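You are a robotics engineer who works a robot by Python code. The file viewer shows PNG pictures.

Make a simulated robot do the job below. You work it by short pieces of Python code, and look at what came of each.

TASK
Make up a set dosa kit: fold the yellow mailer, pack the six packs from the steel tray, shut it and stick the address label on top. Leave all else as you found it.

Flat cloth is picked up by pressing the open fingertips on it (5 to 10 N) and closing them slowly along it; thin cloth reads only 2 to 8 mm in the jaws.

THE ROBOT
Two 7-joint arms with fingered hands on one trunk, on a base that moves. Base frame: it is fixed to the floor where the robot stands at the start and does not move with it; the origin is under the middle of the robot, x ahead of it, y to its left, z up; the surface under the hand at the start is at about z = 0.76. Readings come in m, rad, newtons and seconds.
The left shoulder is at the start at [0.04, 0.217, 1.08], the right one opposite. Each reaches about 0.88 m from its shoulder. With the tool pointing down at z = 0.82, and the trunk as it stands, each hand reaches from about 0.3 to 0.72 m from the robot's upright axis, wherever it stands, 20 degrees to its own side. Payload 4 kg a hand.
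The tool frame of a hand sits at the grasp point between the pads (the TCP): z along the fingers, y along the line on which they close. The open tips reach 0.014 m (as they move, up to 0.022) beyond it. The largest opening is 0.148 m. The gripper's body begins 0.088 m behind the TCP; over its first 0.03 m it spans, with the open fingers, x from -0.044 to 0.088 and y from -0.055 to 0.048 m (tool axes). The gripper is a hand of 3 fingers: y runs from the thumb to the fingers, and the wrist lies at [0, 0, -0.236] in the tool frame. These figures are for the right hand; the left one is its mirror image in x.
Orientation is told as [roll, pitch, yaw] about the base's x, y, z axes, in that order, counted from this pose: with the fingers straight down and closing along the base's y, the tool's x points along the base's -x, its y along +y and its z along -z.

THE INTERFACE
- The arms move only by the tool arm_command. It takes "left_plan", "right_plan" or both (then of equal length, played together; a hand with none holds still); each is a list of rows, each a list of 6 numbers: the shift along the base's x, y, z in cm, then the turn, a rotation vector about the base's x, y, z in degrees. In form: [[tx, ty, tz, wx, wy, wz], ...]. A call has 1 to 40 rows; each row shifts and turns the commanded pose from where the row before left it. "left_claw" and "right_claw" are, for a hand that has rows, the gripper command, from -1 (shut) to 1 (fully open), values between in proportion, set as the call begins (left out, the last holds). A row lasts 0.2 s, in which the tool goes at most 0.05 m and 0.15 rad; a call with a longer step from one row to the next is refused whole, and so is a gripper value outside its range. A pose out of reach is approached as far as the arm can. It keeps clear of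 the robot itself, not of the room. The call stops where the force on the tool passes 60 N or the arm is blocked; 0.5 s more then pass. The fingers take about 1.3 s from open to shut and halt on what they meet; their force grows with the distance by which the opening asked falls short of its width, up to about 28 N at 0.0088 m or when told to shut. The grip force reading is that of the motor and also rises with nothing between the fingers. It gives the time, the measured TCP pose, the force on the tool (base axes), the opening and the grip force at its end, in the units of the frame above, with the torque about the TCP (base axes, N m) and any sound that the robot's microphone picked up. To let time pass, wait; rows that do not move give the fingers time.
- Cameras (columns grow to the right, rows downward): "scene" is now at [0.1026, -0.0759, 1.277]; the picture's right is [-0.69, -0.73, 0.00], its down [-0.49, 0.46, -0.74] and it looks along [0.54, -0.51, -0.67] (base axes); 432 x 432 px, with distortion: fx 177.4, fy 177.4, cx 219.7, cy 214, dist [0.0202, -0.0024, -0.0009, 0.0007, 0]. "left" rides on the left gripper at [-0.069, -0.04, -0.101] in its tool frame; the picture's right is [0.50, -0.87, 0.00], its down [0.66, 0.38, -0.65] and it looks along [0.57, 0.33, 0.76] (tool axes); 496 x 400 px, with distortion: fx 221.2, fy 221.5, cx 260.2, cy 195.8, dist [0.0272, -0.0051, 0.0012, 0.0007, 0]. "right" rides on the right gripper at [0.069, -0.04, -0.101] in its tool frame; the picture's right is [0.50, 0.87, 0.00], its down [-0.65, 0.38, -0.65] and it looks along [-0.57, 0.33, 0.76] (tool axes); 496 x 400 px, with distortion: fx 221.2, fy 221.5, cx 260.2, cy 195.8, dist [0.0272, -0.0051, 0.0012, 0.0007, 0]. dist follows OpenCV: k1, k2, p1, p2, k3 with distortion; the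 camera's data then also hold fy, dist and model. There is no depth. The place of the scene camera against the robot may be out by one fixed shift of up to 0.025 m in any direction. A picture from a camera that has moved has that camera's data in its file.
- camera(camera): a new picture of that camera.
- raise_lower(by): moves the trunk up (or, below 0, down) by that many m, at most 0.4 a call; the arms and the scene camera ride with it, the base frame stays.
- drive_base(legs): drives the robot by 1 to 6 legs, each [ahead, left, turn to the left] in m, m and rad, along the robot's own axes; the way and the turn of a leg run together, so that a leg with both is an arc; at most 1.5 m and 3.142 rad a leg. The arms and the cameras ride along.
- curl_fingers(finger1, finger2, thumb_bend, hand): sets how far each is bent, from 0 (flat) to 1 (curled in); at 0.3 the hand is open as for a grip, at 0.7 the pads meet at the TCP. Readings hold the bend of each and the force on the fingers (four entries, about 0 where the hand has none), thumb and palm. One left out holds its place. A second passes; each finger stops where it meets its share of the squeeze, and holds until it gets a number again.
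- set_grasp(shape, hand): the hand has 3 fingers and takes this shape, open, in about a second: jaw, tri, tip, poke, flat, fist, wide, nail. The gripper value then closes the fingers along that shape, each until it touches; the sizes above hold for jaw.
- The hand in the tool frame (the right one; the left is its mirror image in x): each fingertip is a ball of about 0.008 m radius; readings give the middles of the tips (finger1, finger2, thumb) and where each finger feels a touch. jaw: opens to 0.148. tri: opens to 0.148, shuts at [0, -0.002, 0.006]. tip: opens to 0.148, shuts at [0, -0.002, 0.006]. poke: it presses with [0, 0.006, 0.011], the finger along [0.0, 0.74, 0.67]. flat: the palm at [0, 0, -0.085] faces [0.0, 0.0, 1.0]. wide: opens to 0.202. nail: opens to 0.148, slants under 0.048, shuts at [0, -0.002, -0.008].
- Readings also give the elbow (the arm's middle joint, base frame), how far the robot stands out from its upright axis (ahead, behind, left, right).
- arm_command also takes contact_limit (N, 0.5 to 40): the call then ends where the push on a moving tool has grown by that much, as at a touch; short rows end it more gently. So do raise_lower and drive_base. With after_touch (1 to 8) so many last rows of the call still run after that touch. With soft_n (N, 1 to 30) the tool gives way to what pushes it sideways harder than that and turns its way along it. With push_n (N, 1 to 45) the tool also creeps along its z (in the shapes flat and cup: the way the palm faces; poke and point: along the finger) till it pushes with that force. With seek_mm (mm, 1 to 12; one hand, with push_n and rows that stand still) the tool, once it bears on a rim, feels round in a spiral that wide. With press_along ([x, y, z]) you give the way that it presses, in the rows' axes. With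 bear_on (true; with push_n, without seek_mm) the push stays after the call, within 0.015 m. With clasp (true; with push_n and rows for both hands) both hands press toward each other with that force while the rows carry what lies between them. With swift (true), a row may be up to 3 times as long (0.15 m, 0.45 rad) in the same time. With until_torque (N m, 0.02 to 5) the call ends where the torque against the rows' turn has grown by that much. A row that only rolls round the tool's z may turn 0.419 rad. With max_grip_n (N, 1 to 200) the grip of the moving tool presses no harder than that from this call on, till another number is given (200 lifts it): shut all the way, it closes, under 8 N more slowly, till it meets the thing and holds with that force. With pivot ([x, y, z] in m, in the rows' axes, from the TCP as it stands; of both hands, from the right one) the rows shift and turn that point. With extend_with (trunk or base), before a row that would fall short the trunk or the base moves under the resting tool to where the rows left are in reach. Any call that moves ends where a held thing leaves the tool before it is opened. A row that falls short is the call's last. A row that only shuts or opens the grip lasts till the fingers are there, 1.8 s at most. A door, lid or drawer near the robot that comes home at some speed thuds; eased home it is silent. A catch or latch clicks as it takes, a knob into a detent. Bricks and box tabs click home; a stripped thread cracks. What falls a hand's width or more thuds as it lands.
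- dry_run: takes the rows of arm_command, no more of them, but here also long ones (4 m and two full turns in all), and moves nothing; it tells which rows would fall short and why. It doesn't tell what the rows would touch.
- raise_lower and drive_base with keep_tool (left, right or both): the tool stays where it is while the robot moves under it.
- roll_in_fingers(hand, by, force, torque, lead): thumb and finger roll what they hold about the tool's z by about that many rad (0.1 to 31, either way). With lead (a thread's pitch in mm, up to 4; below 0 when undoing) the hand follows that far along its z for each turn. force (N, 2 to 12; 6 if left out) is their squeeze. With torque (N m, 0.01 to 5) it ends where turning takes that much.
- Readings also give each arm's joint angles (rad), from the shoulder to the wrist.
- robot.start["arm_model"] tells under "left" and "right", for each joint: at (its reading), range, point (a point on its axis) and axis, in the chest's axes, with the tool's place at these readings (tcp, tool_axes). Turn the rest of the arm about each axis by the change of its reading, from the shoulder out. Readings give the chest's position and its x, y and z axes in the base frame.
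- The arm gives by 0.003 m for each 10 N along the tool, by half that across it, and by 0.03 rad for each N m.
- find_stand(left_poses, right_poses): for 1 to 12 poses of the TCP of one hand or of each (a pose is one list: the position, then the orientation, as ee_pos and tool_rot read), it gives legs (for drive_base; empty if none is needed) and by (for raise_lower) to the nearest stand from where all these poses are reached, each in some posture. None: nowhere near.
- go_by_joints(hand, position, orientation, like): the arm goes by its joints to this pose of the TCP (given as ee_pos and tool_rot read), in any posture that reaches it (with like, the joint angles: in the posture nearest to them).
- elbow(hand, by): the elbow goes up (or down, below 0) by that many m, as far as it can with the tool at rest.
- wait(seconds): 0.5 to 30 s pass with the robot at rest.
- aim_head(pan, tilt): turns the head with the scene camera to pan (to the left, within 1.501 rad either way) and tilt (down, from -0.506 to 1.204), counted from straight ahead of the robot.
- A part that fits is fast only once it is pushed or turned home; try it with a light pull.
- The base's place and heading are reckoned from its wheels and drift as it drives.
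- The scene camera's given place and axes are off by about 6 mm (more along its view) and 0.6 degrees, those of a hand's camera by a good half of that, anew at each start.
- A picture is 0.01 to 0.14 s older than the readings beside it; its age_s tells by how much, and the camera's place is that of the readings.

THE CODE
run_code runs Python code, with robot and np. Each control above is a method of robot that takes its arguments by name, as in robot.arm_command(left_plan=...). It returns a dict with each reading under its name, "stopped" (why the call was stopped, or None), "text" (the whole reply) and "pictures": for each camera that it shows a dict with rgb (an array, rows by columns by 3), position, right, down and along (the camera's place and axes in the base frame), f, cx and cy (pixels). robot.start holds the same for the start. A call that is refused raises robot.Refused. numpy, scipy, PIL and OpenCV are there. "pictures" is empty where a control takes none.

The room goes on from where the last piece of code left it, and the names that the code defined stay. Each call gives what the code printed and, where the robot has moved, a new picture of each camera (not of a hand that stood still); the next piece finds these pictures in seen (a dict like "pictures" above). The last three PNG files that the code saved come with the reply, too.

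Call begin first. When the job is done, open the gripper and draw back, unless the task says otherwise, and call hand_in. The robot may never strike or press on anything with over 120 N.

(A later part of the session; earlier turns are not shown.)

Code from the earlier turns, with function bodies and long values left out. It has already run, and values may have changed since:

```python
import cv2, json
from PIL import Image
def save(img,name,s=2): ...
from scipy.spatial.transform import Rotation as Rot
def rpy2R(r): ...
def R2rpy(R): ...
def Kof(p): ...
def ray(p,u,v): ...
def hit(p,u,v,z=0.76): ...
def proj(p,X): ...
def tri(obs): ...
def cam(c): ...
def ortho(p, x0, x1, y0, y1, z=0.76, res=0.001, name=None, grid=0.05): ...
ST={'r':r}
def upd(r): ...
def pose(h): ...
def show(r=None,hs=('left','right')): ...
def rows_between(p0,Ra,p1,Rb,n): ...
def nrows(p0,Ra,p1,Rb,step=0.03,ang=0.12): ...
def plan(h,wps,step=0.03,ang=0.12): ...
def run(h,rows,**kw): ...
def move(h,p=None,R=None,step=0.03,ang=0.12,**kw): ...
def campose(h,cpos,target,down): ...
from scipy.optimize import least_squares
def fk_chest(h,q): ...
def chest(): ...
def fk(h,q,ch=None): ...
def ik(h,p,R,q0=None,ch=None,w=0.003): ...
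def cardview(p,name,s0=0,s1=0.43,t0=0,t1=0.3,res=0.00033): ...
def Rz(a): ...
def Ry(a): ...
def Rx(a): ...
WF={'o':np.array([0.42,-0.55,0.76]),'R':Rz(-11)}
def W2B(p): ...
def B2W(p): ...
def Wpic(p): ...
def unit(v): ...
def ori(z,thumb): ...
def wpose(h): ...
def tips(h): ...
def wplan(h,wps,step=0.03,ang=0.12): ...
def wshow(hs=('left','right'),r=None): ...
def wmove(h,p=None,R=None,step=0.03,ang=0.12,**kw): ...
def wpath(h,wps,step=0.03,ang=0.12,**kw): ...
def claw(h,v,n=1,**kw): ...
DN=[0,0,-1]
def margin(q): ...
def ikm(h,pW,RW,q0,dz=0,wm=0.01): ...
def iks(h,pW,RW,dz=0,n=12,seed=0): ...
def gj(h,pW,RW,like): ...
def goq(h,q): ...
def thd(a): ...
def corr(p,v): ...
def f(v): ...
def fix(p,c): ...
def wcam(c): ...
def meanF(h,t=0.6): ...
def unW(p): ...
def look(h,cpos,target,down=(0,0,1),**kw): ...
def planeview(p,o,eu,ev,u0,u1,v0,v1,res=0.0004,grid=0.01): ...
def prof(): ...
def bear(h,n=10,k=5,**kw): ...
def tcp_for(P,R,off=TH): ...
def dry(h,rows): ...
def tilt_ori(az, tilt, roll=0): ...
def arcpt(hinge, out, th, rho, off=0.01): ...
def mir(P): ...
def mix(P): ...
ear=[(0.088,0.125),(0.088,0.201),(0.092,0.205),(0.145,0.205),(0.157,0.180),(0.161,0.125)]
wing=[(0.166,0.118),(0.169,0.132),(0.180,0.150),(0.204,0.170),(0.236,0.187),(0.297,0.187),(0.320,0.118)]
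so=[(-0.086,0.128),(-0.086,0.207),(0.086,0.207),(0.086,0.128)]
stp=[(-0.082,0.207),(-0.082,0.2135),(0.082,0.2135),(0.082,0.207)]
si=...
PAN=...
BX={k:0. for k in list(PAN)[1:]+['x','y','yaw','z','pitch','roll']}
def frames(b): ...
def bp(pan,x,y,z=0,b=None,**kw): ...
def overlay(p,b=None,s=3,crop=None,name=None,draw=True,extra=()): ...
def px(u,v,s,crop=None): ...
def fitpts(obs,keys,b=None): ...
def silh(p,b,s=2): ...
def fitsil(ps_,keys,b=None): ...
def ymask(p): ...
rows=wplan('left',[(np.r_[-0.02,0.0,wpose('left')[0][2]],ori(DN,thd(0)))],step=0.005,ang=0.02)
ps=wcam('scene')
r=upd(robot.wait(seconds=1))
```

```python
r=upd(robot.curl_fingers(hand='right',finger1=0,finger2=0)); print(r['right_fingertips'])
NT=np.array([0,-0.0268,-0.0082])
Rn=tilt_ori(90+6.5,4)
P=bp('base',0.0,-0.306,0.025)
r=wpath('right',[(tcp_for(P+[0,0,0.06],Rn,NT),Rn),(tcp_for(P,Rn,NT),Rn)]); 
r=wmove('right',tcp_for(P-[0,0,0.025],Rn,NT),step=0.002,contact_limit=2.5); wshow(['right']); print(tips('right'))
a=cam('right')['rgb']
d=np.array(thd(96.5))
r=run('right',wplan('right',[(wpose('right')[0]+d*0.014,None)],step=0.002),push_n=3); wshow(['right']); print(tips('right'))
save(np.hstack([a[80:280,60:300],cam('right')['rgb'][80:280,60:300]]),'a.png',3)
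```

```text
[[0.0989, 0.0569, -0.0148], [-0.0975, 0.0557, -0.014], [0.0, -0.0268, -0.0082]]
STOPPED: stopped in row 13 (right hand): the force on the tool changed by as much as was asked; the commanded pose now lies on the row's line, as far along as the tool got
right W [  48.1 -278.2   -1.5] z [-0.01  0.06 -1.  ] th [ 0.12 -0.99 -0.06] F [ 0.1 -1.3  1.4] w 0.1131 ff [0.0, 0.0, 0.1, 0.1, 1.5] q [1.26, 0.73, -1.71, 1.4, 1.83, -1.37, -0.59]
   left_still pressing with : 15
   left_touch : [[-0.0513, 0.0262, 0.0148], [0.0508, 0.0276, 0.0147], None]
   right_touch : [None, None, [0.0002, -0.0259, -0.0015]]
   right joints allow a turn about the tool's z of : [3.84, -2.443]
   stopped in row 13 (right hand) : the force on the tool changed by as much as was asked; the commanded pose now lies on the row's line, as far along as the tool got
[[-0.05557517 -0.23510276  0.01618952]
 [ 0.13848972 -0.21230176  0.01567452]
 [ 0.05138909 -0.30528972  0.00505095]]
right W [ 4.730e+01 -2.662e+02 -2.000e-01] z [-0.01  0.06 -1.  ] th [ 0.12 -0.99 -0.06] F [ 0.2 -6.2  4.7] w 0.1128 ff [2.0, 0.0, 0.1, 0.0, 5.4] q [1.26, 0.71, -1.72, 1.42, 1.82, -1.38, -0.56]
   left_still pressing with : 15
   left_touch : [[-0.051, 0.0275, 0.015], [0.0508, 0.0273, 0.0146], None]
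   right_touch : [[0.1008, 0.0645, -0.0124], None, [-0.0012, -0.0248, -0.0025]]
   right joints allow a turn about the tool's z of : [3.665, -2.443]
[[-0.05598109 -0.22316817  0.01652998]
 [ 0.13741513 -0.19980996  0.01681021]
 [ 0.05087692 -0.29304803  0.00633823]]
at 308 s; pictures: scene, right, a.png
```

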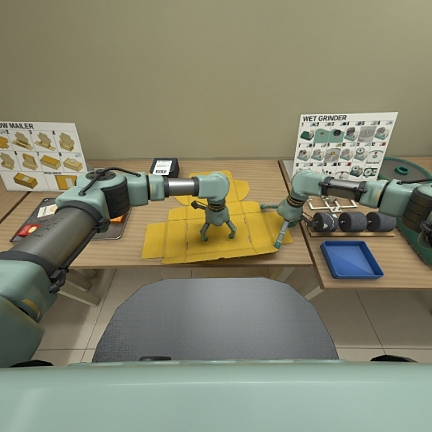

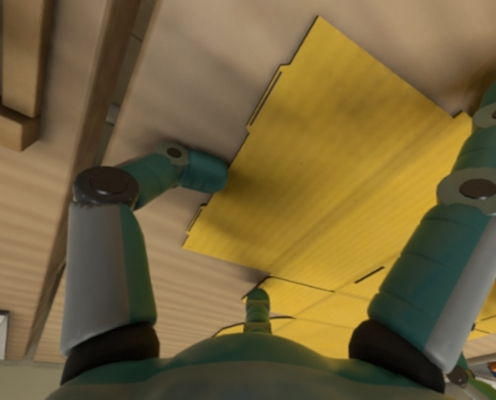

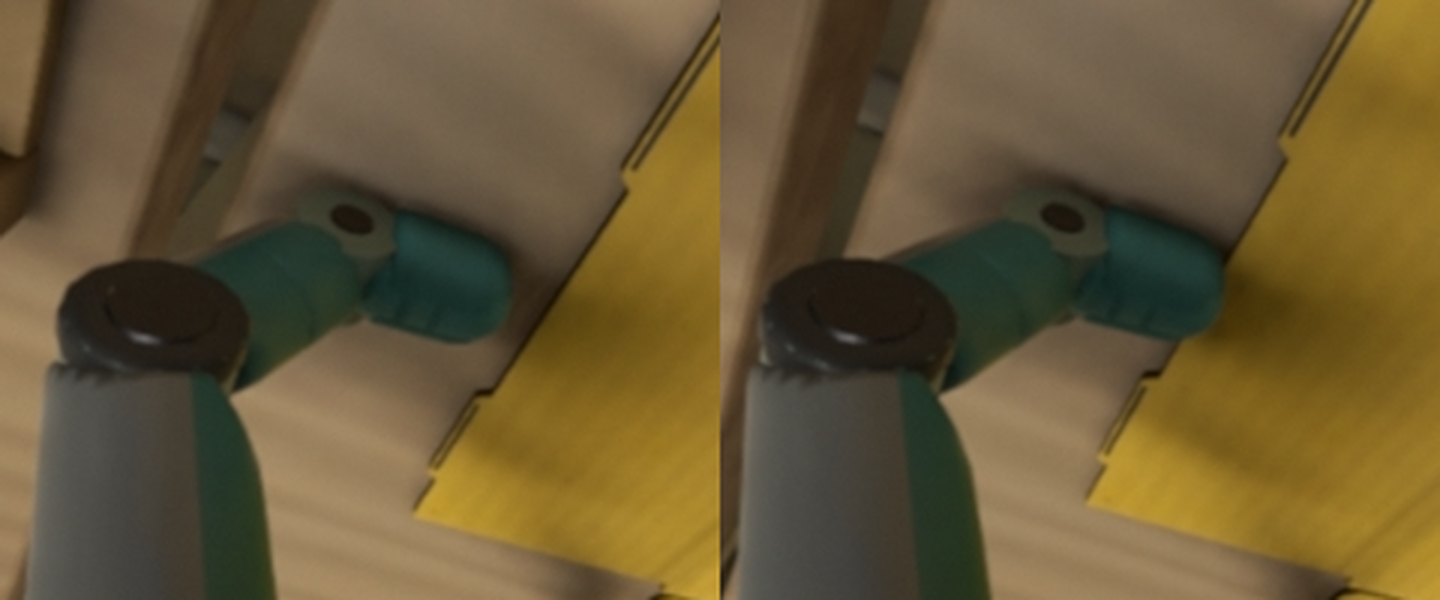

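```python
r=wmove('right',wpose('right')[0]-d*0.012+[0,0,0.002]); r=wmove('right',wpose('right')[0]+[0,0,0.07])
r=upd(robot.set_grasp(hand='right',shape='nail')); r=claw('right',-0.45,8); print(r['right_fingertips'],r['right_grip_width'])
NT=np.array(r['right_fingertips'][2])
Rn=tilt_ori(96.5,6)
P=bp('base',0.0,-0.308,0.02)
r=wmove('right',tcp_for(P,Rn,NT),Rn)
r=wmove('right',tcp_for(P-[0,0,0.02],Rn,NT),step=0.002,contact_limit=2.5); r=upd(robot.arm_command(right_plan=[[0]*6]*3,push_n=3)); wshow(['right']); print(tips('right'))
a=cam('right')['rgb']
for i in range(3):
    r=run('right',wplan('right',[(wpose('right')[0]+d*0.005,None)],step=0.0017),push_n=3); wshow(['right']); print(tips('right'))
save(np.hstack([a[80:280,60:300],cam('right')['rgb'][80:280,60:300]]),'a.png',3)
```

```text
[[0.0244, 0.0134, -0.0083], [-0.0244, 0.0141, -0.0077], [-0.0002, -0.0286, -0.0083]] 0.0399
right W [  46.6 -277.6    2. ] z [-0.01  0.1  -0.99] th [ 0.12 -0.99 -0.1 ] F [ 0.4 -0.1  3.3] w 0.0408 ff [0.1, 0.0, 0.0, 0.0, 3.0] q [1.24, 0.75, -1.66, 1.4, 1.85, -1.37, -0.62]
   left_mean force : [-0.58, 0.83, 15.35]
   left_still pressing with : 15
   left_touch : [[-0.0503, 0.0275, 0.0151], [0.0511, 0.0266, 0.0144], None]
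   right_mean force : [0.33, -0.09, 2.21]
   right_touch : [None, None, [-0.0004, -0.029, -0.0012]]
   right joints allow a turn about the tool's z of : [3.84, -2.443]
[[ 0.02090239 -0.26808548  0.01163377]
 [ 0.06919923 -0.26094613  0.0111809 ]
 [ 0.04978053 -0.30562426  0.00713011]]
right W [  45.8 -273.1    1.6] z [-0.01  0.1  -0.99] th [ 0.11 -0.99 -0.1 ] F [-0.4 -0.9  3.4] w 0.0407 ff [0.0, 0.0, 0.0, 0.0, 3.3] q [1.24, 0.74, -1.67, 1.41, 1.85, -1.37, -0.61]
   left_still pressing with : 15
   left_touch : [[-0.052, 0.0272, 0.0153], [0.051, 0.0282, 0.0156], None]
   right_touch : [None, None, [0.0005, -0.0289, 0.0004]]
   right joints allow a turn about the tool's z of : [3.84, -2.443]
[[ 0.02011033 -0.2635051   0.01123377]
 [ 0.06842136 -0.25646237  0.0107809 ]
 [ 0.04891333 -0.30110157  0.00673011]]
right W [  45.2 -266.9    1.6] z [-0.01  0.1  -0.99] th [ 0.11 -0.99 -0.1 ] F [ 0.  -1.5  3.2] w 0.0409 ff [0.0, 0.1, 0.0, 0.0, 3.3] q [1.24, 0.74, -1.67, 1.42, 1.84, -1.37, -0.59]
   left_still pressing with : 15
   left_touch : [[-0.0515, 0.027, 0.0149], [0.0518, 0.0269, 0.0152], None]
   right_touch : [None, None, [-0.0003, -0.0301, -0.0015]]
   right joints allow a turn about the tool's z of : [3.84, -2.443]
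[[ 0.01957326 -0.25730823  0.0112587 ]
 [ 0.06788418 -0.2502646   0.01080874]
 [ 0.04857456 -0.29662188  0.00598784]]
right W [  46.5 -262.4    2. ] z [-0.01  0.1  -0.99] th [ 0.11 -0.99 -0.1 ] F [ 0.6 -4.4  4.2] w 0.0416 ff [0.0, 0.0, 0.0, 0.0, 7.0] q [1.24, 0.73, -1.67, 1.43, 1.84, -1.37, -0.58]
   left_still pressing with : 15
   left_touch : [[-0.051, 0.0285, 0.0147], [0.0509, 0.0285, 0.0145], [0.0008, -0.0608, 0.0137]]
   right_touch : [None, None, [0.0007, -0.0271, -0.0011]]
   right joints allow a turn about the tool's z of : [3.84, -2.443]
[[ 0.02080792 -0.25274618  0.01164569]
 [ 0.06911852 -0.24570395  0.01114256]
 [ 0.05073109 -0.29311165  0.00676281]]
at 324 s; pictures: scene, right, a.png
```

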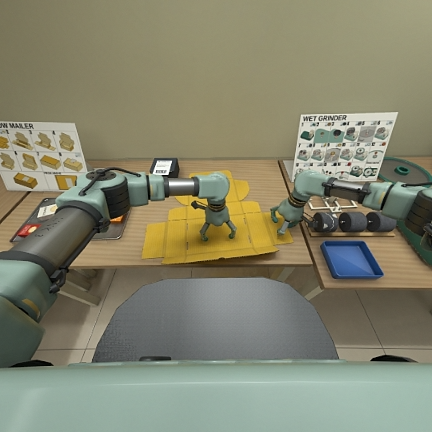

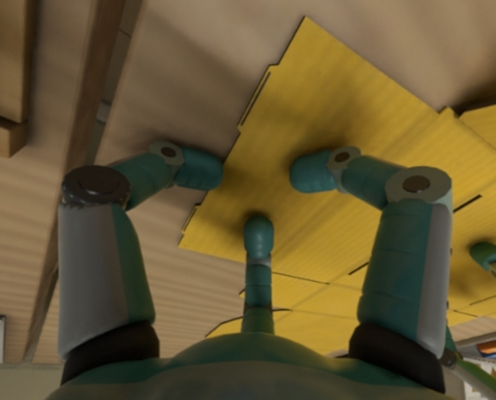

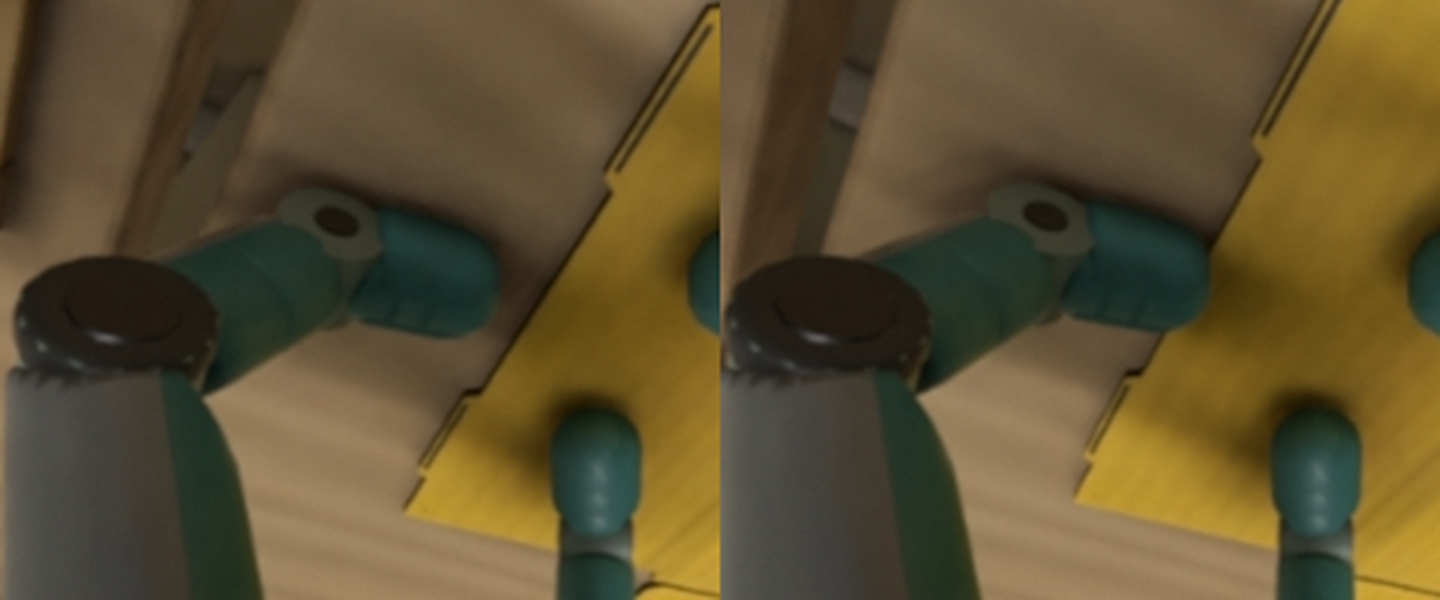

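```python
r=wmove('right',wpose('right')[0]-d*0.01+[0,0,0.003]); r=wmove('right',wpose('right')[0]+[0,0.03,0.12])
from matplotlib.path import Path as MPath
def hand_spheres(h,ft=None):
    ft=np.array(ST['r'][h+'_fingertips'] if ft is None else ft); sx=1 if h=='right' else -1; out=[]
    for name,dv,t in (('f1',np.array([0.866*sx,0.5,0]),ft[0]),('f2',np.array([-0.866*sx,0.5,0]),ft[1]),('th',np.array([0,-1.,0]),ft[2])):
        b0=np.array([0.037,-0.094]); e=np.array([t@dv,t[2]]); v=e-b0; L=min(np.linalg.norm(v),0.1109); u_=v/np.linalg.norm(v)
        a=(0.056**2-0.055**2+L*L)/(2*L); k=b0+a*u_+np.sqrt(max(0.056**2-a*a,0))*np.array([u_[1],-u_[0]])
        to3=lambda q:q[0]*dv+np.array([0,0,q[1]])
        for s_ in np.linspace(0,1,6): out.append((name+'p',to3(b0+(k-b0)*s_),0.011))
        for s_ in np.linspace(0.15,0.85,6): out.append((name+'m',to3(k+(e-k)*s_),0.0095))
        out.append((name+'T',t,0.008)); out.append(('palm',0.027*dv+[0,0,-0.112],0.025))
    for z_ in (-0.13,-0.16,-0.19): out.append(('palm',np.array([0,0,z_]),0.04))
    out.append(('wrist',np.array([0,0,-0.25]),0.06)); out.append(('cam',np.array([0.078*sx,-0.045,-0.112]),0.024))
    return out
def clear(h,p,R,b=None,ft=None,n=4,skip=()):
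    b=b or BX; T=frames(b); sp=hand_spheres(h,ft); C=np.array([s_[1] for s_ in sp])@R.T+p; rad=np.array([s_[2] for s_ in sp]); res=[]
    for k,(par,hp,o,poly) in PAN.items():
        if k in skip: continue
        Rk,t=T[k]; L=(C-t)@Rk; P=np.array(poly); ins=MPath(P).contains_points(L[:,:2]); dm=np.full(len(L),9.)
        for i in range(len(P)):
            a,c=P[i],P[(i+1)%len(P)]; s_=np.clip((L[:,:2]-a)@(c-a)/((c-a)@(c-a)),0,1); dm=np.minimum(dm,np.linalg.norm(L[:,:2]-a-s_[:,None]*(c-a),axis=1))
        dd=np.hypot(np.where(ins,0,dm),L[:,2])-rad-0.001
        for g in set(s_[0] for s_ in sp):
            res.append((round(1000*min(x for x,s_ in zip(dd,sp) if s_[0]==g)),g,k))
    dz=C[:,2]-rad+np.where(C[:,0]<-0.125,1,0); i=dz.argmin(); res.append((round(1000*dz[i]),sp[i][0],'table'))
    res.sort(); return res[:n]
def hclear(pl,Rl,pr,Rr,ftl=None,ftr=None):
    a=hand_spheres('left',ftl); c=hand_spheres('right',ftr)
    A_=np.array([s_[1] for s_ in a])@Rl.T+pl; C=np.array([s_[1] for s_ in c])@Rr.T+pr
    D=np.linalg.norm(A_[:,None]-C[None],axis=2)-np.array([s_[2] for s_ in a])[:,None]-np.array([s_[2] for s_ in c])[None]
    i,j=np.unravel_index(D.argmin(),D.shape); return round(D.min()*1000),a[i][0],c[j][0]
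r=wmove('left',wpose('left')[0]+[0,0,0.12]); r=wmove('left',[0.08,0.27,0.2],ori(DN,thd(30)))
r=upd(robot.raise_lower(by=-0.08))
r=upd(robot.set_grasp(hand='right',shape='poke'))
r=upd(robot.set_grasp(hand='left',shape='poke')); r=upd(robot.wait(seconds=1))
r=upd(robot.curl_fingers(hand='left',finger2=0)); r=upd(robot.curl_fingers(hand='left',finger2=0,thumb_bend=0.9)); r=upd(robot.wait(seconds=1))
print(r['left_fingertips'],r['left_bend']); wshow()
ps=wcam('scene'); fitsil([ps,wcam('right')],['x','y','yaw','F']); overlay(ps,s=5,crop=(105,145,335,295),name='a.png');
```

```text
Traceback (most recent call last):
  File "code41", line 2, in <module>
    from matplotlib.path import Path as MPath
ModuleNotFoundError: No module named 'matplotlib'
at 326 s; pictures: scene, right
```

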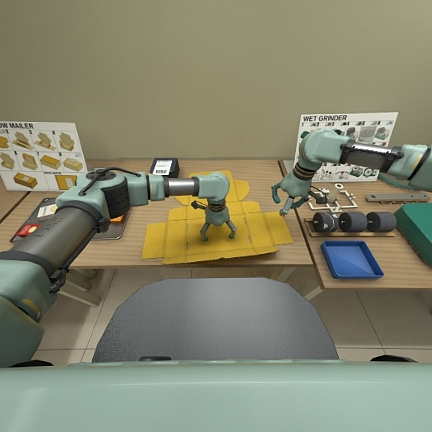

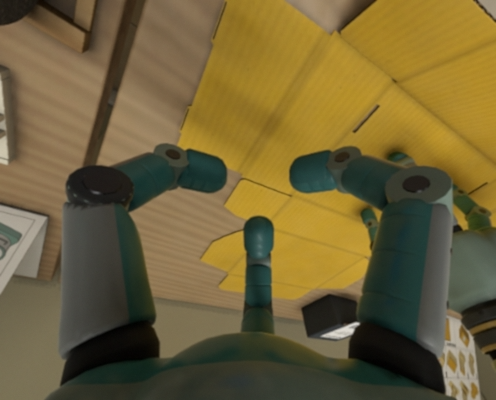

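```python
def inpoly(P,Q):
    ins=np.zeros(len(Q),bool)
    for i in range(len(P)):
        a,c=P[i],P[(i+1)%len(P)]
        if a[1]==c[1]: continue
        ins^=((a[1]>Q[:,1])!=(c[1]>Q[:,1]))&(Q[:,0]<a[0]+(Q[:,1]-a[1])*(c[0]-a[0])/(c[1]-a[1]))
    return ins
def hand_spheres(h,ft=None):
    ft=np.array(ST['r'][h+'_fingertips'] if ft is None else ft); sx=1 if h=='right' else -1; out=[]
    for name,dv,t in (('f1',np.array([0.866*sx,0.5,0]),ft[0]),('f2',np.array([-0.866*sx,0.5,0]),ft[1]),('th',np.array([0,-1.,0]),ft[2])):
        b0=np.array([0.037,-0.094]); e=np.array([t@dv,t[2]]); v=e-b0; L=min(np.linalg.norm(v),0.1109); u_=v/np.linalg.norm(v)
        a=(0.056**2-0.055**2+L*L)/(2*L); k=b0+a*u_+np.sqrt(max(0.056**2-a*a,0))*np.array([u_[1],-u_[0]])
        to3=lambda q:q[0]*dv+np.array([0,0,q[1]])
        for s_ in np.linspace(0,1,6): out.append((name+'p',to3(b0+(k-b0)*s_),0.011))
        for s_ in np.linspace(0.15,0.85,6): out.append((name+'m',to3(k+(e-k)*s_),0.009))
        out.append((name+'T',t,0.008)); out.append(('palm',0.027*dv+[0,0,-0.112],0.025))
    for z_ in (-0.13,-0.16,-0.19): out.append(('palm',np.array([0,0,z_]),0.04))
    out.append(('wrist',np.array([0,0,-0.25]),0.06)); out.append(('cam',np.array([0.078*sx,-0.045,-0.112]),0.024))
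    return out
def clear(h,p,R,b=None,ft=None,n=4,skip=()):
    b=b or BX; T=frames(b); sp=hand_spheres(h,ft); C=np.array([s_[1] for s_ in sp])@R.T+p; rad=np.array([s_[2] for s_ in sp]); res=[]
    for k,(par,hp,o,poly) in PAN.items():
        if k in skip: continue
        Rk,t=T[k]; L=(C-t)@Rk; P=np.array(poly); ins=inpoly(P,L[:,:2]); dm=np.full(len(L),9.)
        for i in range(len(P)):
            a,c=P[i],P[(i+1)%len(P)]; s_=np.clip((L[:,:2]-a)@(c-a)/((c-a)@(c-a)),0,1); dm=np.minimum(dm,np.linalg.norm(L[:,:2]-a-s_[:,None]*(c-a),axis=1))
        dd=np.hypot(np.where(ins,0,dm),L[:,2])-rad-0.001
        for g in set(s_[0] for s_ in sp):
            res.append((round(1000*min(x for x,s_ in zip(dd,sp) if s_[0]==g)),g,k))
    dz=C[:,2]-rad+np.where(C[:,0]<-0.125,1,0); i=dz.argmin(); res.append((round(1000*dz[i]),sp[i][0],'table'))
    res.sort(); return ' '.join('%s-%s:%d'%(g,k,x) for x,g,k in res[:n])
def hclear(pl,Rl,pr,Rr,ftl=None,ftr=None):
    a=hand_spheres('left',ftl); c=hand_spheres('right',ftr)
    A_=np.array([s_[1] for s_ in a])@Rl.T+pl; C=np.array([s_[1] for s_ in c])@Rr.T+pr
    D=np.linalg.norm(A_[:,None]-C[None],axis=2)-np.array([s_[2] for s_ in a])[:,None]-np.array([s_[2] for s_ in c])[None]
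    i,j=np.unravel_index(D.argmin(),D.shape); return round(D.min()*1000),a[i][0],c[j][0]
r=wmove('left',wpose('left')[0]+[0,0,0.12]); r=wmove('left',[0.08,0.27,0.2],ori(DN,thd(30)))
r=wmove('right',[-0.03,-0.17,0.2])
r=upd(robot.raise_lower(by=-0.08))
r=upd(robot.set_grasp(hand='right',shape='poke'))
r=upd(robot.set_grasp(hand='left',shape='poke')); r=upd(robot.wait(seconds=1))
r=upd(robot.curl_fingers(hand='left',finger2=0)); r=upd(robot.curl_fingers(hand='left',finger2=0,thumb_bend=0.9)); r=upd(robot.wait(seconds=1))
print(r['left_fingertips'],r['left_bend']); wshow()
ps=wcam('scene'); fitsil([ps,wcam('right')],['x','y','yaw','F']); overlay(ps,s=5,crop=(105,145,335,295),name='a.png');
```

```text
[[-0.0164, 0.0092, -0.033], [0.0908, 0.0518, -0.0091], [0.0006, 0.0208, -0.0248]] [0.78, 0.1, 0.96]
left W [ 80.6 268.8 121.2] z [ 0. -0. -1.] th [0.87 0.5  0.  ] F [-0.3  0.  -0.4] w 0.0067 ff [0.1, 0.1, 0.0, 0.0, 0.0] q [1.66, 0.71, -1.7, 1.45, 2.21, -1.81, -1.34]
right W [ -32.4 -169.5  121.4] z [-0.01  0.11 -0.99] th [ 0.11 -0.99 -0.11] F [0.3 0.2 0.9] w 0.0 ff [0.0, 0.0, 0.0, 0.1, 0.0] q [1.69, 0.75, -1.72, 1.98, 2.16, -1.65, 0.04]
   left_mean force : [0.09, 0.13, 0.08]
   right_mean force : [-0.06, 0.11, -0.05]
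{'x': 0.0149, 'y': -0.0007, 'yaw': 6.8, 'F': 47.6} 844.0
at 343 s; pictures: scene, right, left, a.png
```

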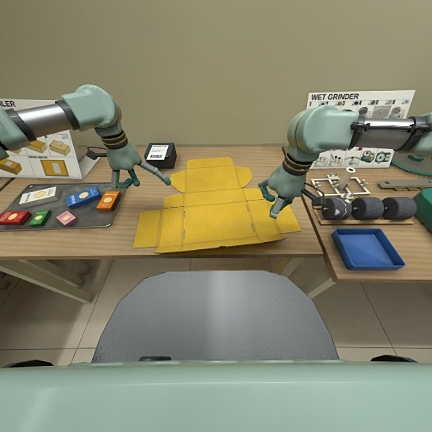

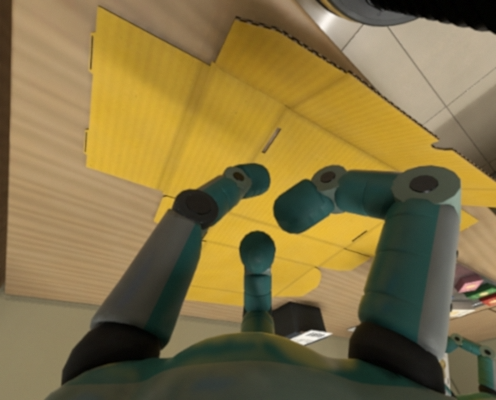

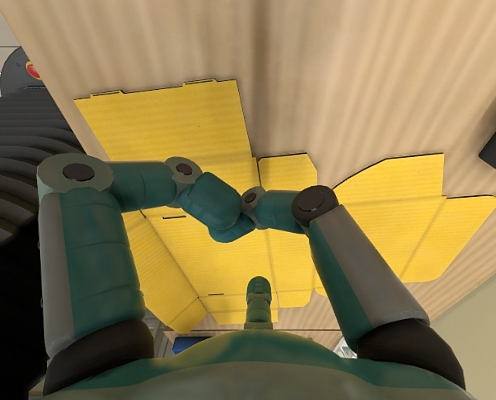

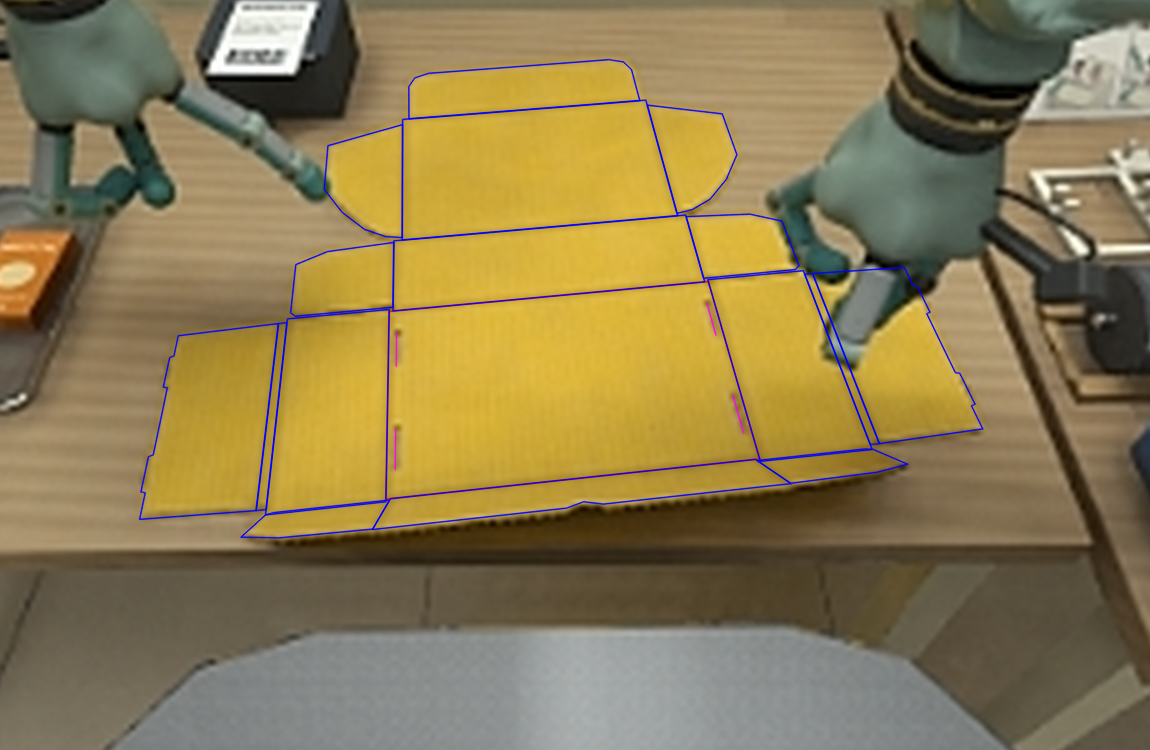

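```python
r=upd(robot.curl_fingers(hand='left',finger2=0)); print(r['left_fingertips'])
r=wmove('left',[0.12,0.40,0.17])
def BR(b=None): return Rz((b or BX)['yaw'])
Rf=tilt_ori(15,22)
def ftip(th,dz=0): return bp('F',-0.162,-0.045,F=th)+BR()@[0.012,0,0.004+dz]
print(ftip(47),clear('right',tcp_for(ftip(47),Rf),Rf))
rows=wplan('right',[([-0.06,-0.12,0.12],tilt_ori(60,8)),(tcp_for(ftip(47,0.03),Rf),Rf),(tcp_for(ftip(47,0.003),Rf),Rf)])
if dry('right',rows):
    r=run('right',rows); wshow(['right'])
    for ths in ((44,40,36,32),(28,24,20,16)):
        r=wpath('right',[(tcp_for(ftip(t),Rf),Rf) for t in ths]); print(meanF('right').round(2)); wshow(['right'])
```

```text
[[-0.0164, 0.0092, -0.033], [0.0979, 0.0553, -0.015], [0.0004, 0.0211, -0.0302]]
[-0.10409764 -0.06011333  0.06204559] thm-F:-3 thT-F:0 f1T-F:32 f2T-F:34
14 every row is in reach
right W [-108.1  -63.2   69.2] z [ 0.36  0.1  -0.93] th [-0.9  -0.24 -0.37] F [ 0.  -0.1  0.6] w 0.0 ff [0.1, 0.0, 0.1, 0.1, 0.1] q [1.7, 0.37, -2.01, 2.44, 1.44, -1.62, 2.43]
   right joints allow a turn about the tool's z of : [0.524, -5.76]
[0.57 0.32 1.23]
right W [-118.3  -63.    50.1] z [ 0.36  0.09 -0.93] th [-0.9  -0.24 -0.37] F [0.5 0.8 1.6] w 0.0 ff [0.0, 0.0, 0.1, 0.0, 1.1] q [1.64, 0.35, -2.05, 2.46, 1.38, -1.66, 2.5]
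   left_mean force : [-0.31, -0.21, 0.02]
   right_mean force : [0.62, 0.2, 1.23]
   right_touch : [None, None, [0.0001, -0.0141, 0.0038]]
[ 0.03 -0.38  1.97]
right W [-127.2  -61.3   31.1] z [ 0.36  0.09 -0.93] th [-0.9  -0.24 -0.37] F [ 0.8 -0.1  1.9] w 0.0 ff [0.0, 0.1, 0.1, 0.0, 1.3] q [1.59, 0.33, -2.08, 2.47, 1.32, -1.7, 2.55]
   left_mean force : [-0.01, -0.01, 0.16]
   right_mean force : [-0.05, -0.38, 1.97]
   right_touch : [None, None, [0.0017, -0.005, 0.0128]]
at 354 s; pictures: scene, right, left
```

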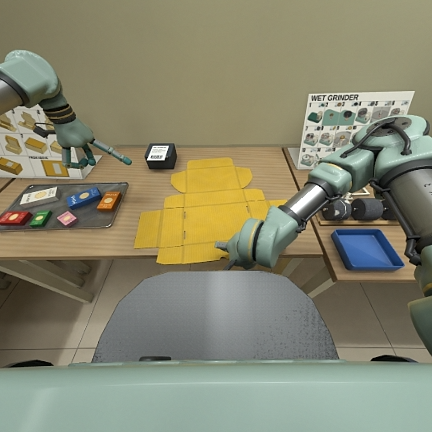

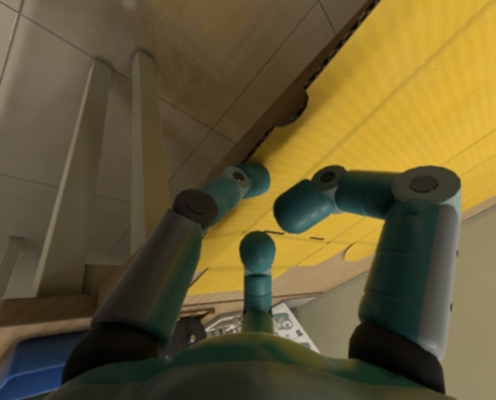

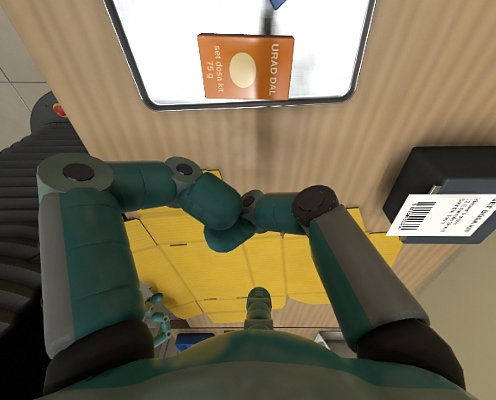

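```python
ps=wcam('scene'); b=dict(BX); b['F']=16
overlay(ps,b,s=5,crop=(105,145,335,295),name='a.png')
for t in (24,32,40,48):
    r=wmove('right',tcp_for(ftip(t),Rf)); print(t,meanF('right',1).round(2),ST['r']['right_finger forces'][4])
r=wmove('right',tcp_for(ftip(47,0.04),Rf)); r=wmove('right',[-0.06,-0.17,0.14],tilt_ori(70,8))
ps=wcam('scene'); BX['F']=35; fitsil([ps,wcam('right')],['x','y','yaw','F']); overlay(ps,s=5,crop=(105,145,335,295),name='b.png');
```

```text
24 [0.26 0.21 0.11] 0.3
32 [ 0.01 -0.11 -0.07] 0.1
40 [-0.09 -0.05  0.11] 0.0
48 [ 0.12 -0.07  0.26] 0.0
{'x': 0.0138, 'y': -0.0026, 'yaw': 6.9, 'F': 26.6} 672.7
at 364 s; pictures: scene, right, a.png, b.png
```

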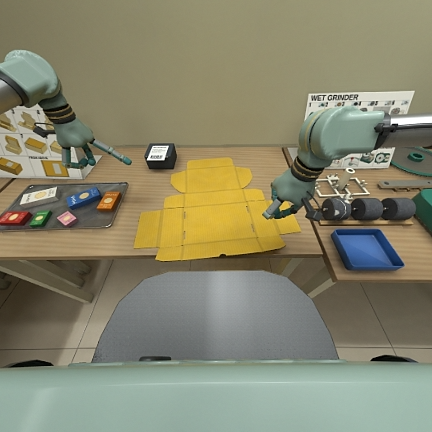

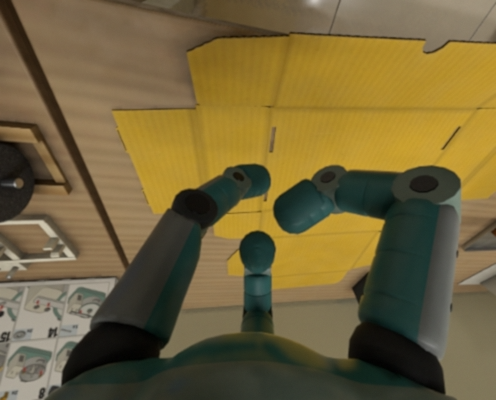

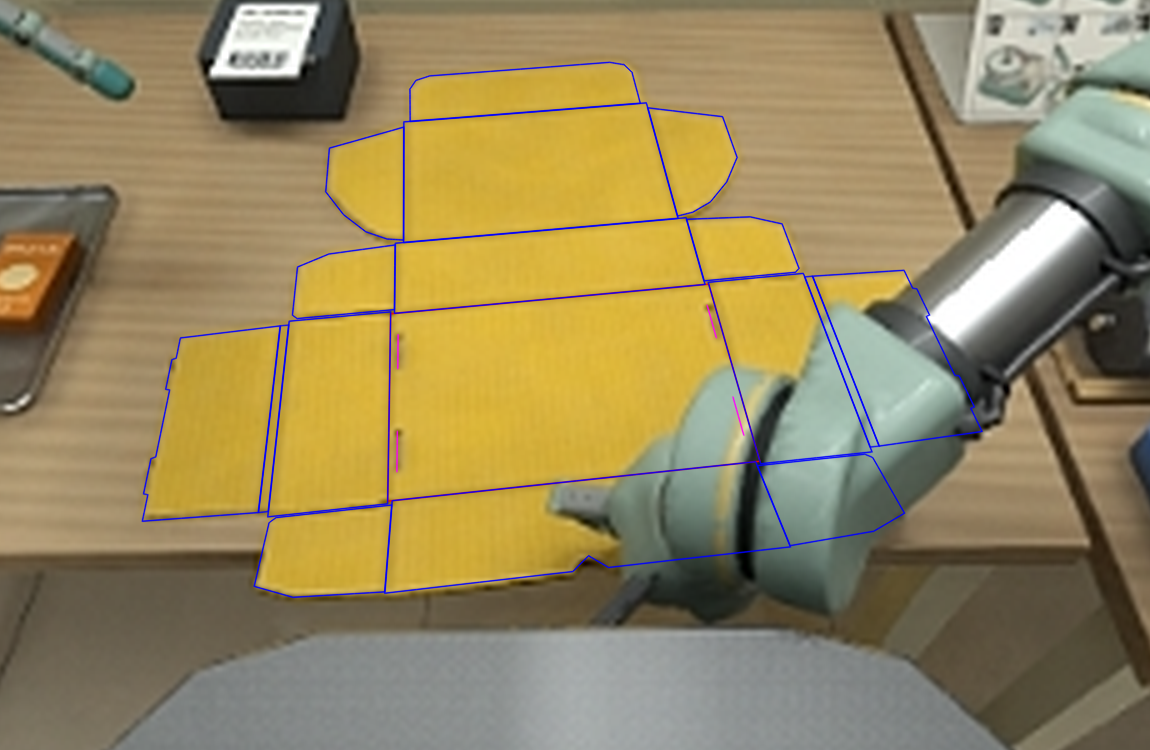

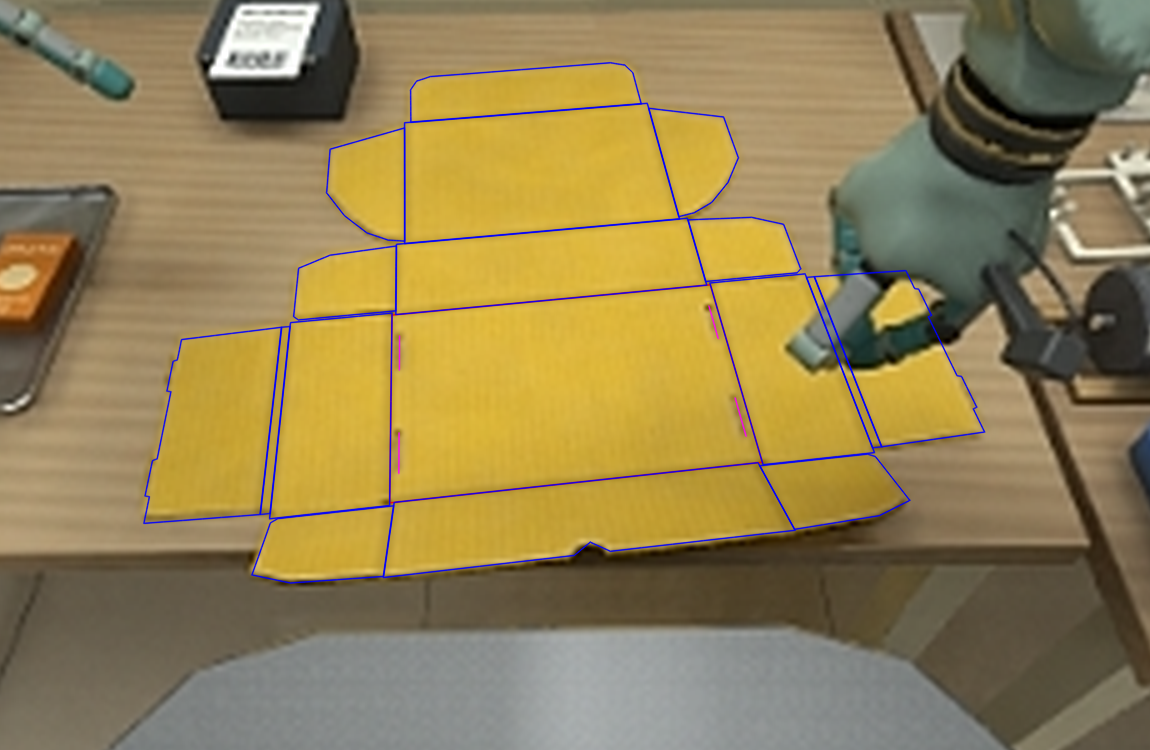

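```python
def both(wl,wr,step=0.03,ang=0.12,**kw):
    pl,Rl=wpose('left'); pr,Rr=wpose('right'); L=[];Rw=[]
    for (ql,Ql),(qr,Qr) in zip(wl,wr):
        ql=pl if ql is None else np.array(ql,float); Ql=Rl if Ql is None else Ql; qr=pr if qr is None else np.array(qr,float); Qr=Rr if Qr is None else Qr
        n=max(nrows(pl,Rl,ql,Ql,step,ang),nrows(pr,Rr,qr,Qr,step,ang))
        L+=rows_between(W2B(pl),WF['R']@Rl,W2B(ql),WF['R']@Ql,n); Rw+=rows_between(W2B(pr),WF['R']@Rr,W2B(qr),WF['R']@Qr,n)
        pl,Rl,pr,Rr=ql,Ql,qr,Qr
    for i in range(0,len(L),40):
        r=upd(robot.arm_command(left_plan=L[i:i+40],right_plan=Rw[i:i+40],**kw))
        if r['stopped']: break
    return r
r=upd(robot.set_grasp(hand='left',shape='jaw')); r=upd(robot.set_grasp(hand='right',shape='jaw'))
r=upd(robot.arm_command(left_plan=[[0]*6]*7,right_plan=[[0]*6]*7,left_claw=-1,right_claw=-1))
PL=bp('base',0.103,0.25);PR=bp('base',0.103,-0.25); print(PL,PR)
RL=ori([0.15,0,-1],thd(0)); RR=ori([0.15,0,-1],thd(0))
r=both([(np.r_[PL[:2],0.1],RL),(np.r_[PL[:2],0.025],RL)],[(np.r_[PR[:2],0.12],RR),(np.r_[PR[:2],0.025],RR)]); wshow()
for h in('left','right'):
    r=wmove(h,wpose(h)[0]-[0,0,0.016],step=0.002,contact_limit=2.5); wshow([h]); print(tips(h)[:,2])
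```

```text
[0.08619679 0.25793811 0.001     ] [ 0.14583699 -0.2384922   0.001     ]
left W [ 86.  258.2  26. ] z [ 0.15 -0.   -0.99] th [0.99 0.   0.15] F [ 0.2  0.5 -0.7] w 0.0001 ff [0.0, 0.0, 0.1, 0.1, 0.0] q [1.39, 0.74, -1.59, 1.56, 1.8, -1.58, -1.83]
right W [ 146.6 -240.5   25.1] z [ 0.15  0.01 -0.99] th [ 0.99 -0.01  0.15] F [-0.1  0.5  0.9] w 0.0 ff [0.1, 0.1, 0.0, 0.0, 0.0] q [1.31, 0.58, -1.4, 1.27, 1.78, -1.69, -1.93]
   left joints allow a turn about the tool's z of : [1.222, -4.887]
   right joints allow a turn about the tool's z of : [5.061, -1.047]
STOPPED: stopped in row 9 (left hand): the force on the tool changed by as much as was asked; the commanded pose now lies on the row's line, as far along as the tool got
left W [ 85.7 258.3  14.6] z [ 0.14 -0.   -0.99] th [0.99 0.   0.14] F [-0.2  1.1  0.4] w 0.0001 ff [0.0, 0.0, 0.0, 0.0, 0.0] q [1.37, 0.74, -1.58, 1.55, 1.78, -1.57, -1.84]
   left joints allow a turn about the tool's z of : [1.047, -4.887]
   stopped in row 9 (left hand) : the force on the tool changed by as much as was asked; the commanded pose now lies on the row's line, as far along as the tool got
[0.00794077 0.00851136 0.01115779]
STOPPED: stopped in row 9 (right hand): the force on the tool changed by as much as was asked; the commanded pose now lies on the row's line, as far along as the tool got
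right W [ 147.3 -240.3   15.9] z [ 0.15  0.01 -0.99] th [ 0.99 -0.01  0.15] F [0.6 0.1 2. ] w 0.0 ff [0.0, 0.1, 0.1, 0.0, 0.1] q [1.3, 0.57, -1.4, 1.25, 1.76, -1.67, -1.94]
   right joints allow a turn about the tool's z of : [5.061, -1.047]
   stopped in row 9 (right hand) : the force on the tool changed by as much as was asked; the commanded pose now lies on the row's line, as far along as the tool got
[0.00952834 0.00908537 0.01231033]
at 382 s; pictures: scene, right, left
```

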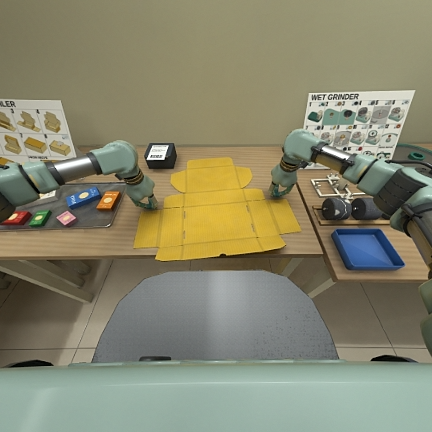

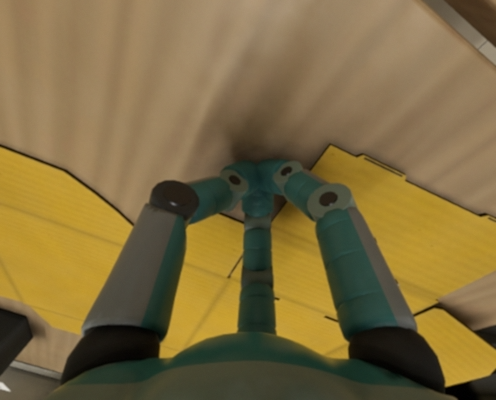

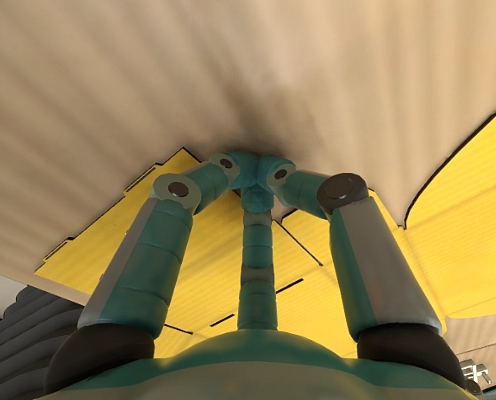

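```python
zl=wpose('left')[0][2]; zr=wpose('right')[0][2]
r=both([([0.055,0.252,zl],None)],[([0.06,-0.248,zr],None)],step=0.006,push_n=2,press_along=[0,0,-1]); wshow()
ps=wcam('scene'); BX.update(x=-0.03,yaw=0.5,y=0); overlay(ps,s=5,crop=(105,145,335,295),name='a.png');
```

```text
left W [ 56.2 251.4  14.9] z [ 0.15 -0.   -0.99] th [0.99 0.   0.15] F [ 2.3 -0.2  3.4] w 0.0001 ff [0.1, 0.0, 0.0, 0.0, 0.0] q [1.37, 0.78, -1.6, 1.69, 1.75, -1.57, -1.74]
right W [  59.7 -248.5   16.1] z [ 0.15  0.01 -0.99] th [ 0.99 -0.01  0.15] F [1.  0.5 1.4] w 0.0 ff [0.0, 0.0, 0.1, 0.0, 0.0] q [1.27, 0.78, -1.45, 1.7, 1.74, -1.69, -1.68]
   left joints allow a turn about the tool's z of : [1.222, -4.712]
   right joints allow a turn about the tool's z of : [4.712, -1.222]
at 386 s; pictures: scene, right, left, a.png
```

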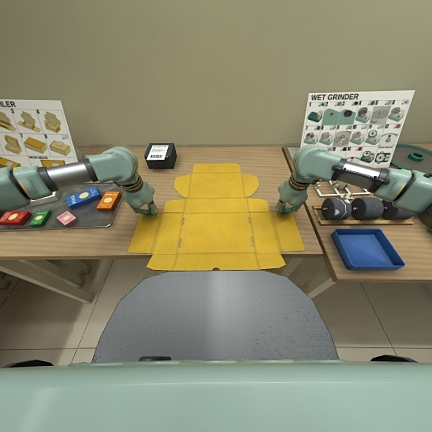

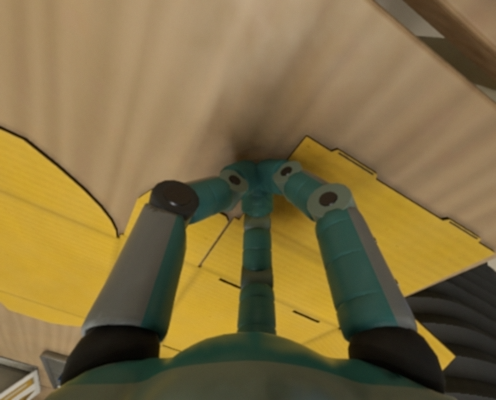

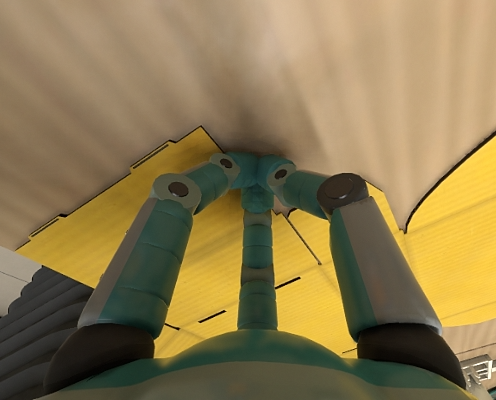

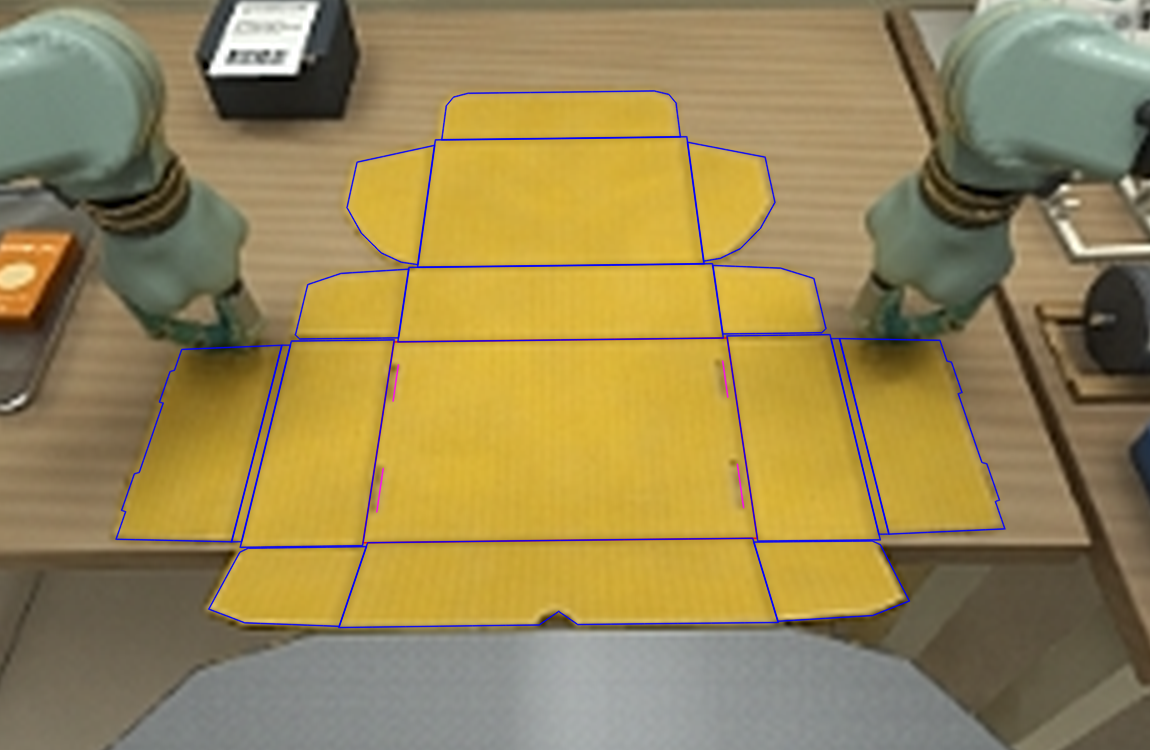

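```python
r=both([([-0.002,0.252,zl],None)],[([-0.001,-0.248,zr],None)],step=0.006,push_n=2,press_along=[0,0,-1])
r=both([([0.004,0.252,0.03],None),([0.03,0.33,0.16],ori(DN,thd(30)))],[([0.004,-0.248,0.03],None),([-0.03,-0.2,0.16],ori(DN,thd(-60)))]); wshow()
r=upd(robot.set_grasp(hand='left',shape='poke')); r=upd(robot.wait(seconds=1))
r=upd(robot.curl_fingers(hand='left',finger2=0)); r=upd(robot.curl_fingers(hand='left',finger2=0,thumb_bend=0.9)); r=upd(robot.curl_fingers(hand='left',finger2=0)); print(r['left_fingertips'])
ps=wcam('scene'); BX.update(x=-0.088,yaw=0.2,y=0); fitsil([ps,wcam('right'),wcam('left')],['x','y','yaw']); overlay(ps,s=5,crop=(105,145,335,295),name='a.png');
```

```text
left W [ 28.4 330.8 159.8] z [-0. -0. -1.] th [ 0.87  0.5  -0.01] F [ 0.4  0.6 -0.6] w 0.0001 ff [0.0, 0.0, 0.0, 0.0, 0.1] q [1.73, 0.92, -1.68, 1.64, 2.29, -1.92, -1.3]
right W [ -29.8 -199.8  157.9] z [ 0.01  0.   -1.  ] th [ 0.5  -0.86 -0.  ] F [0.6 0.  0.1] w 0.0 ff [0.1, 0.0, 0.1, 0.0, 0.0] q [1.75, 0.76, -1.69, 1.99, 2.27, -1.84, -0.29]
   left joints allow a turn about the tool's z of : [2.269, -4.712]
   right joints allow a turn about the tool's z of : [3.84, -3.316]
[[-0.0165, 0.0091, -0.0324], [0.0974, 0.056, -0.0123], [-0.0004, 0.0213, -0.0299]]
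{'x': -0.0892, 'y': 0.003, 'yaw': 0.5} 1524.5
at 398 s; pictures: scene, right, left, a.png
```

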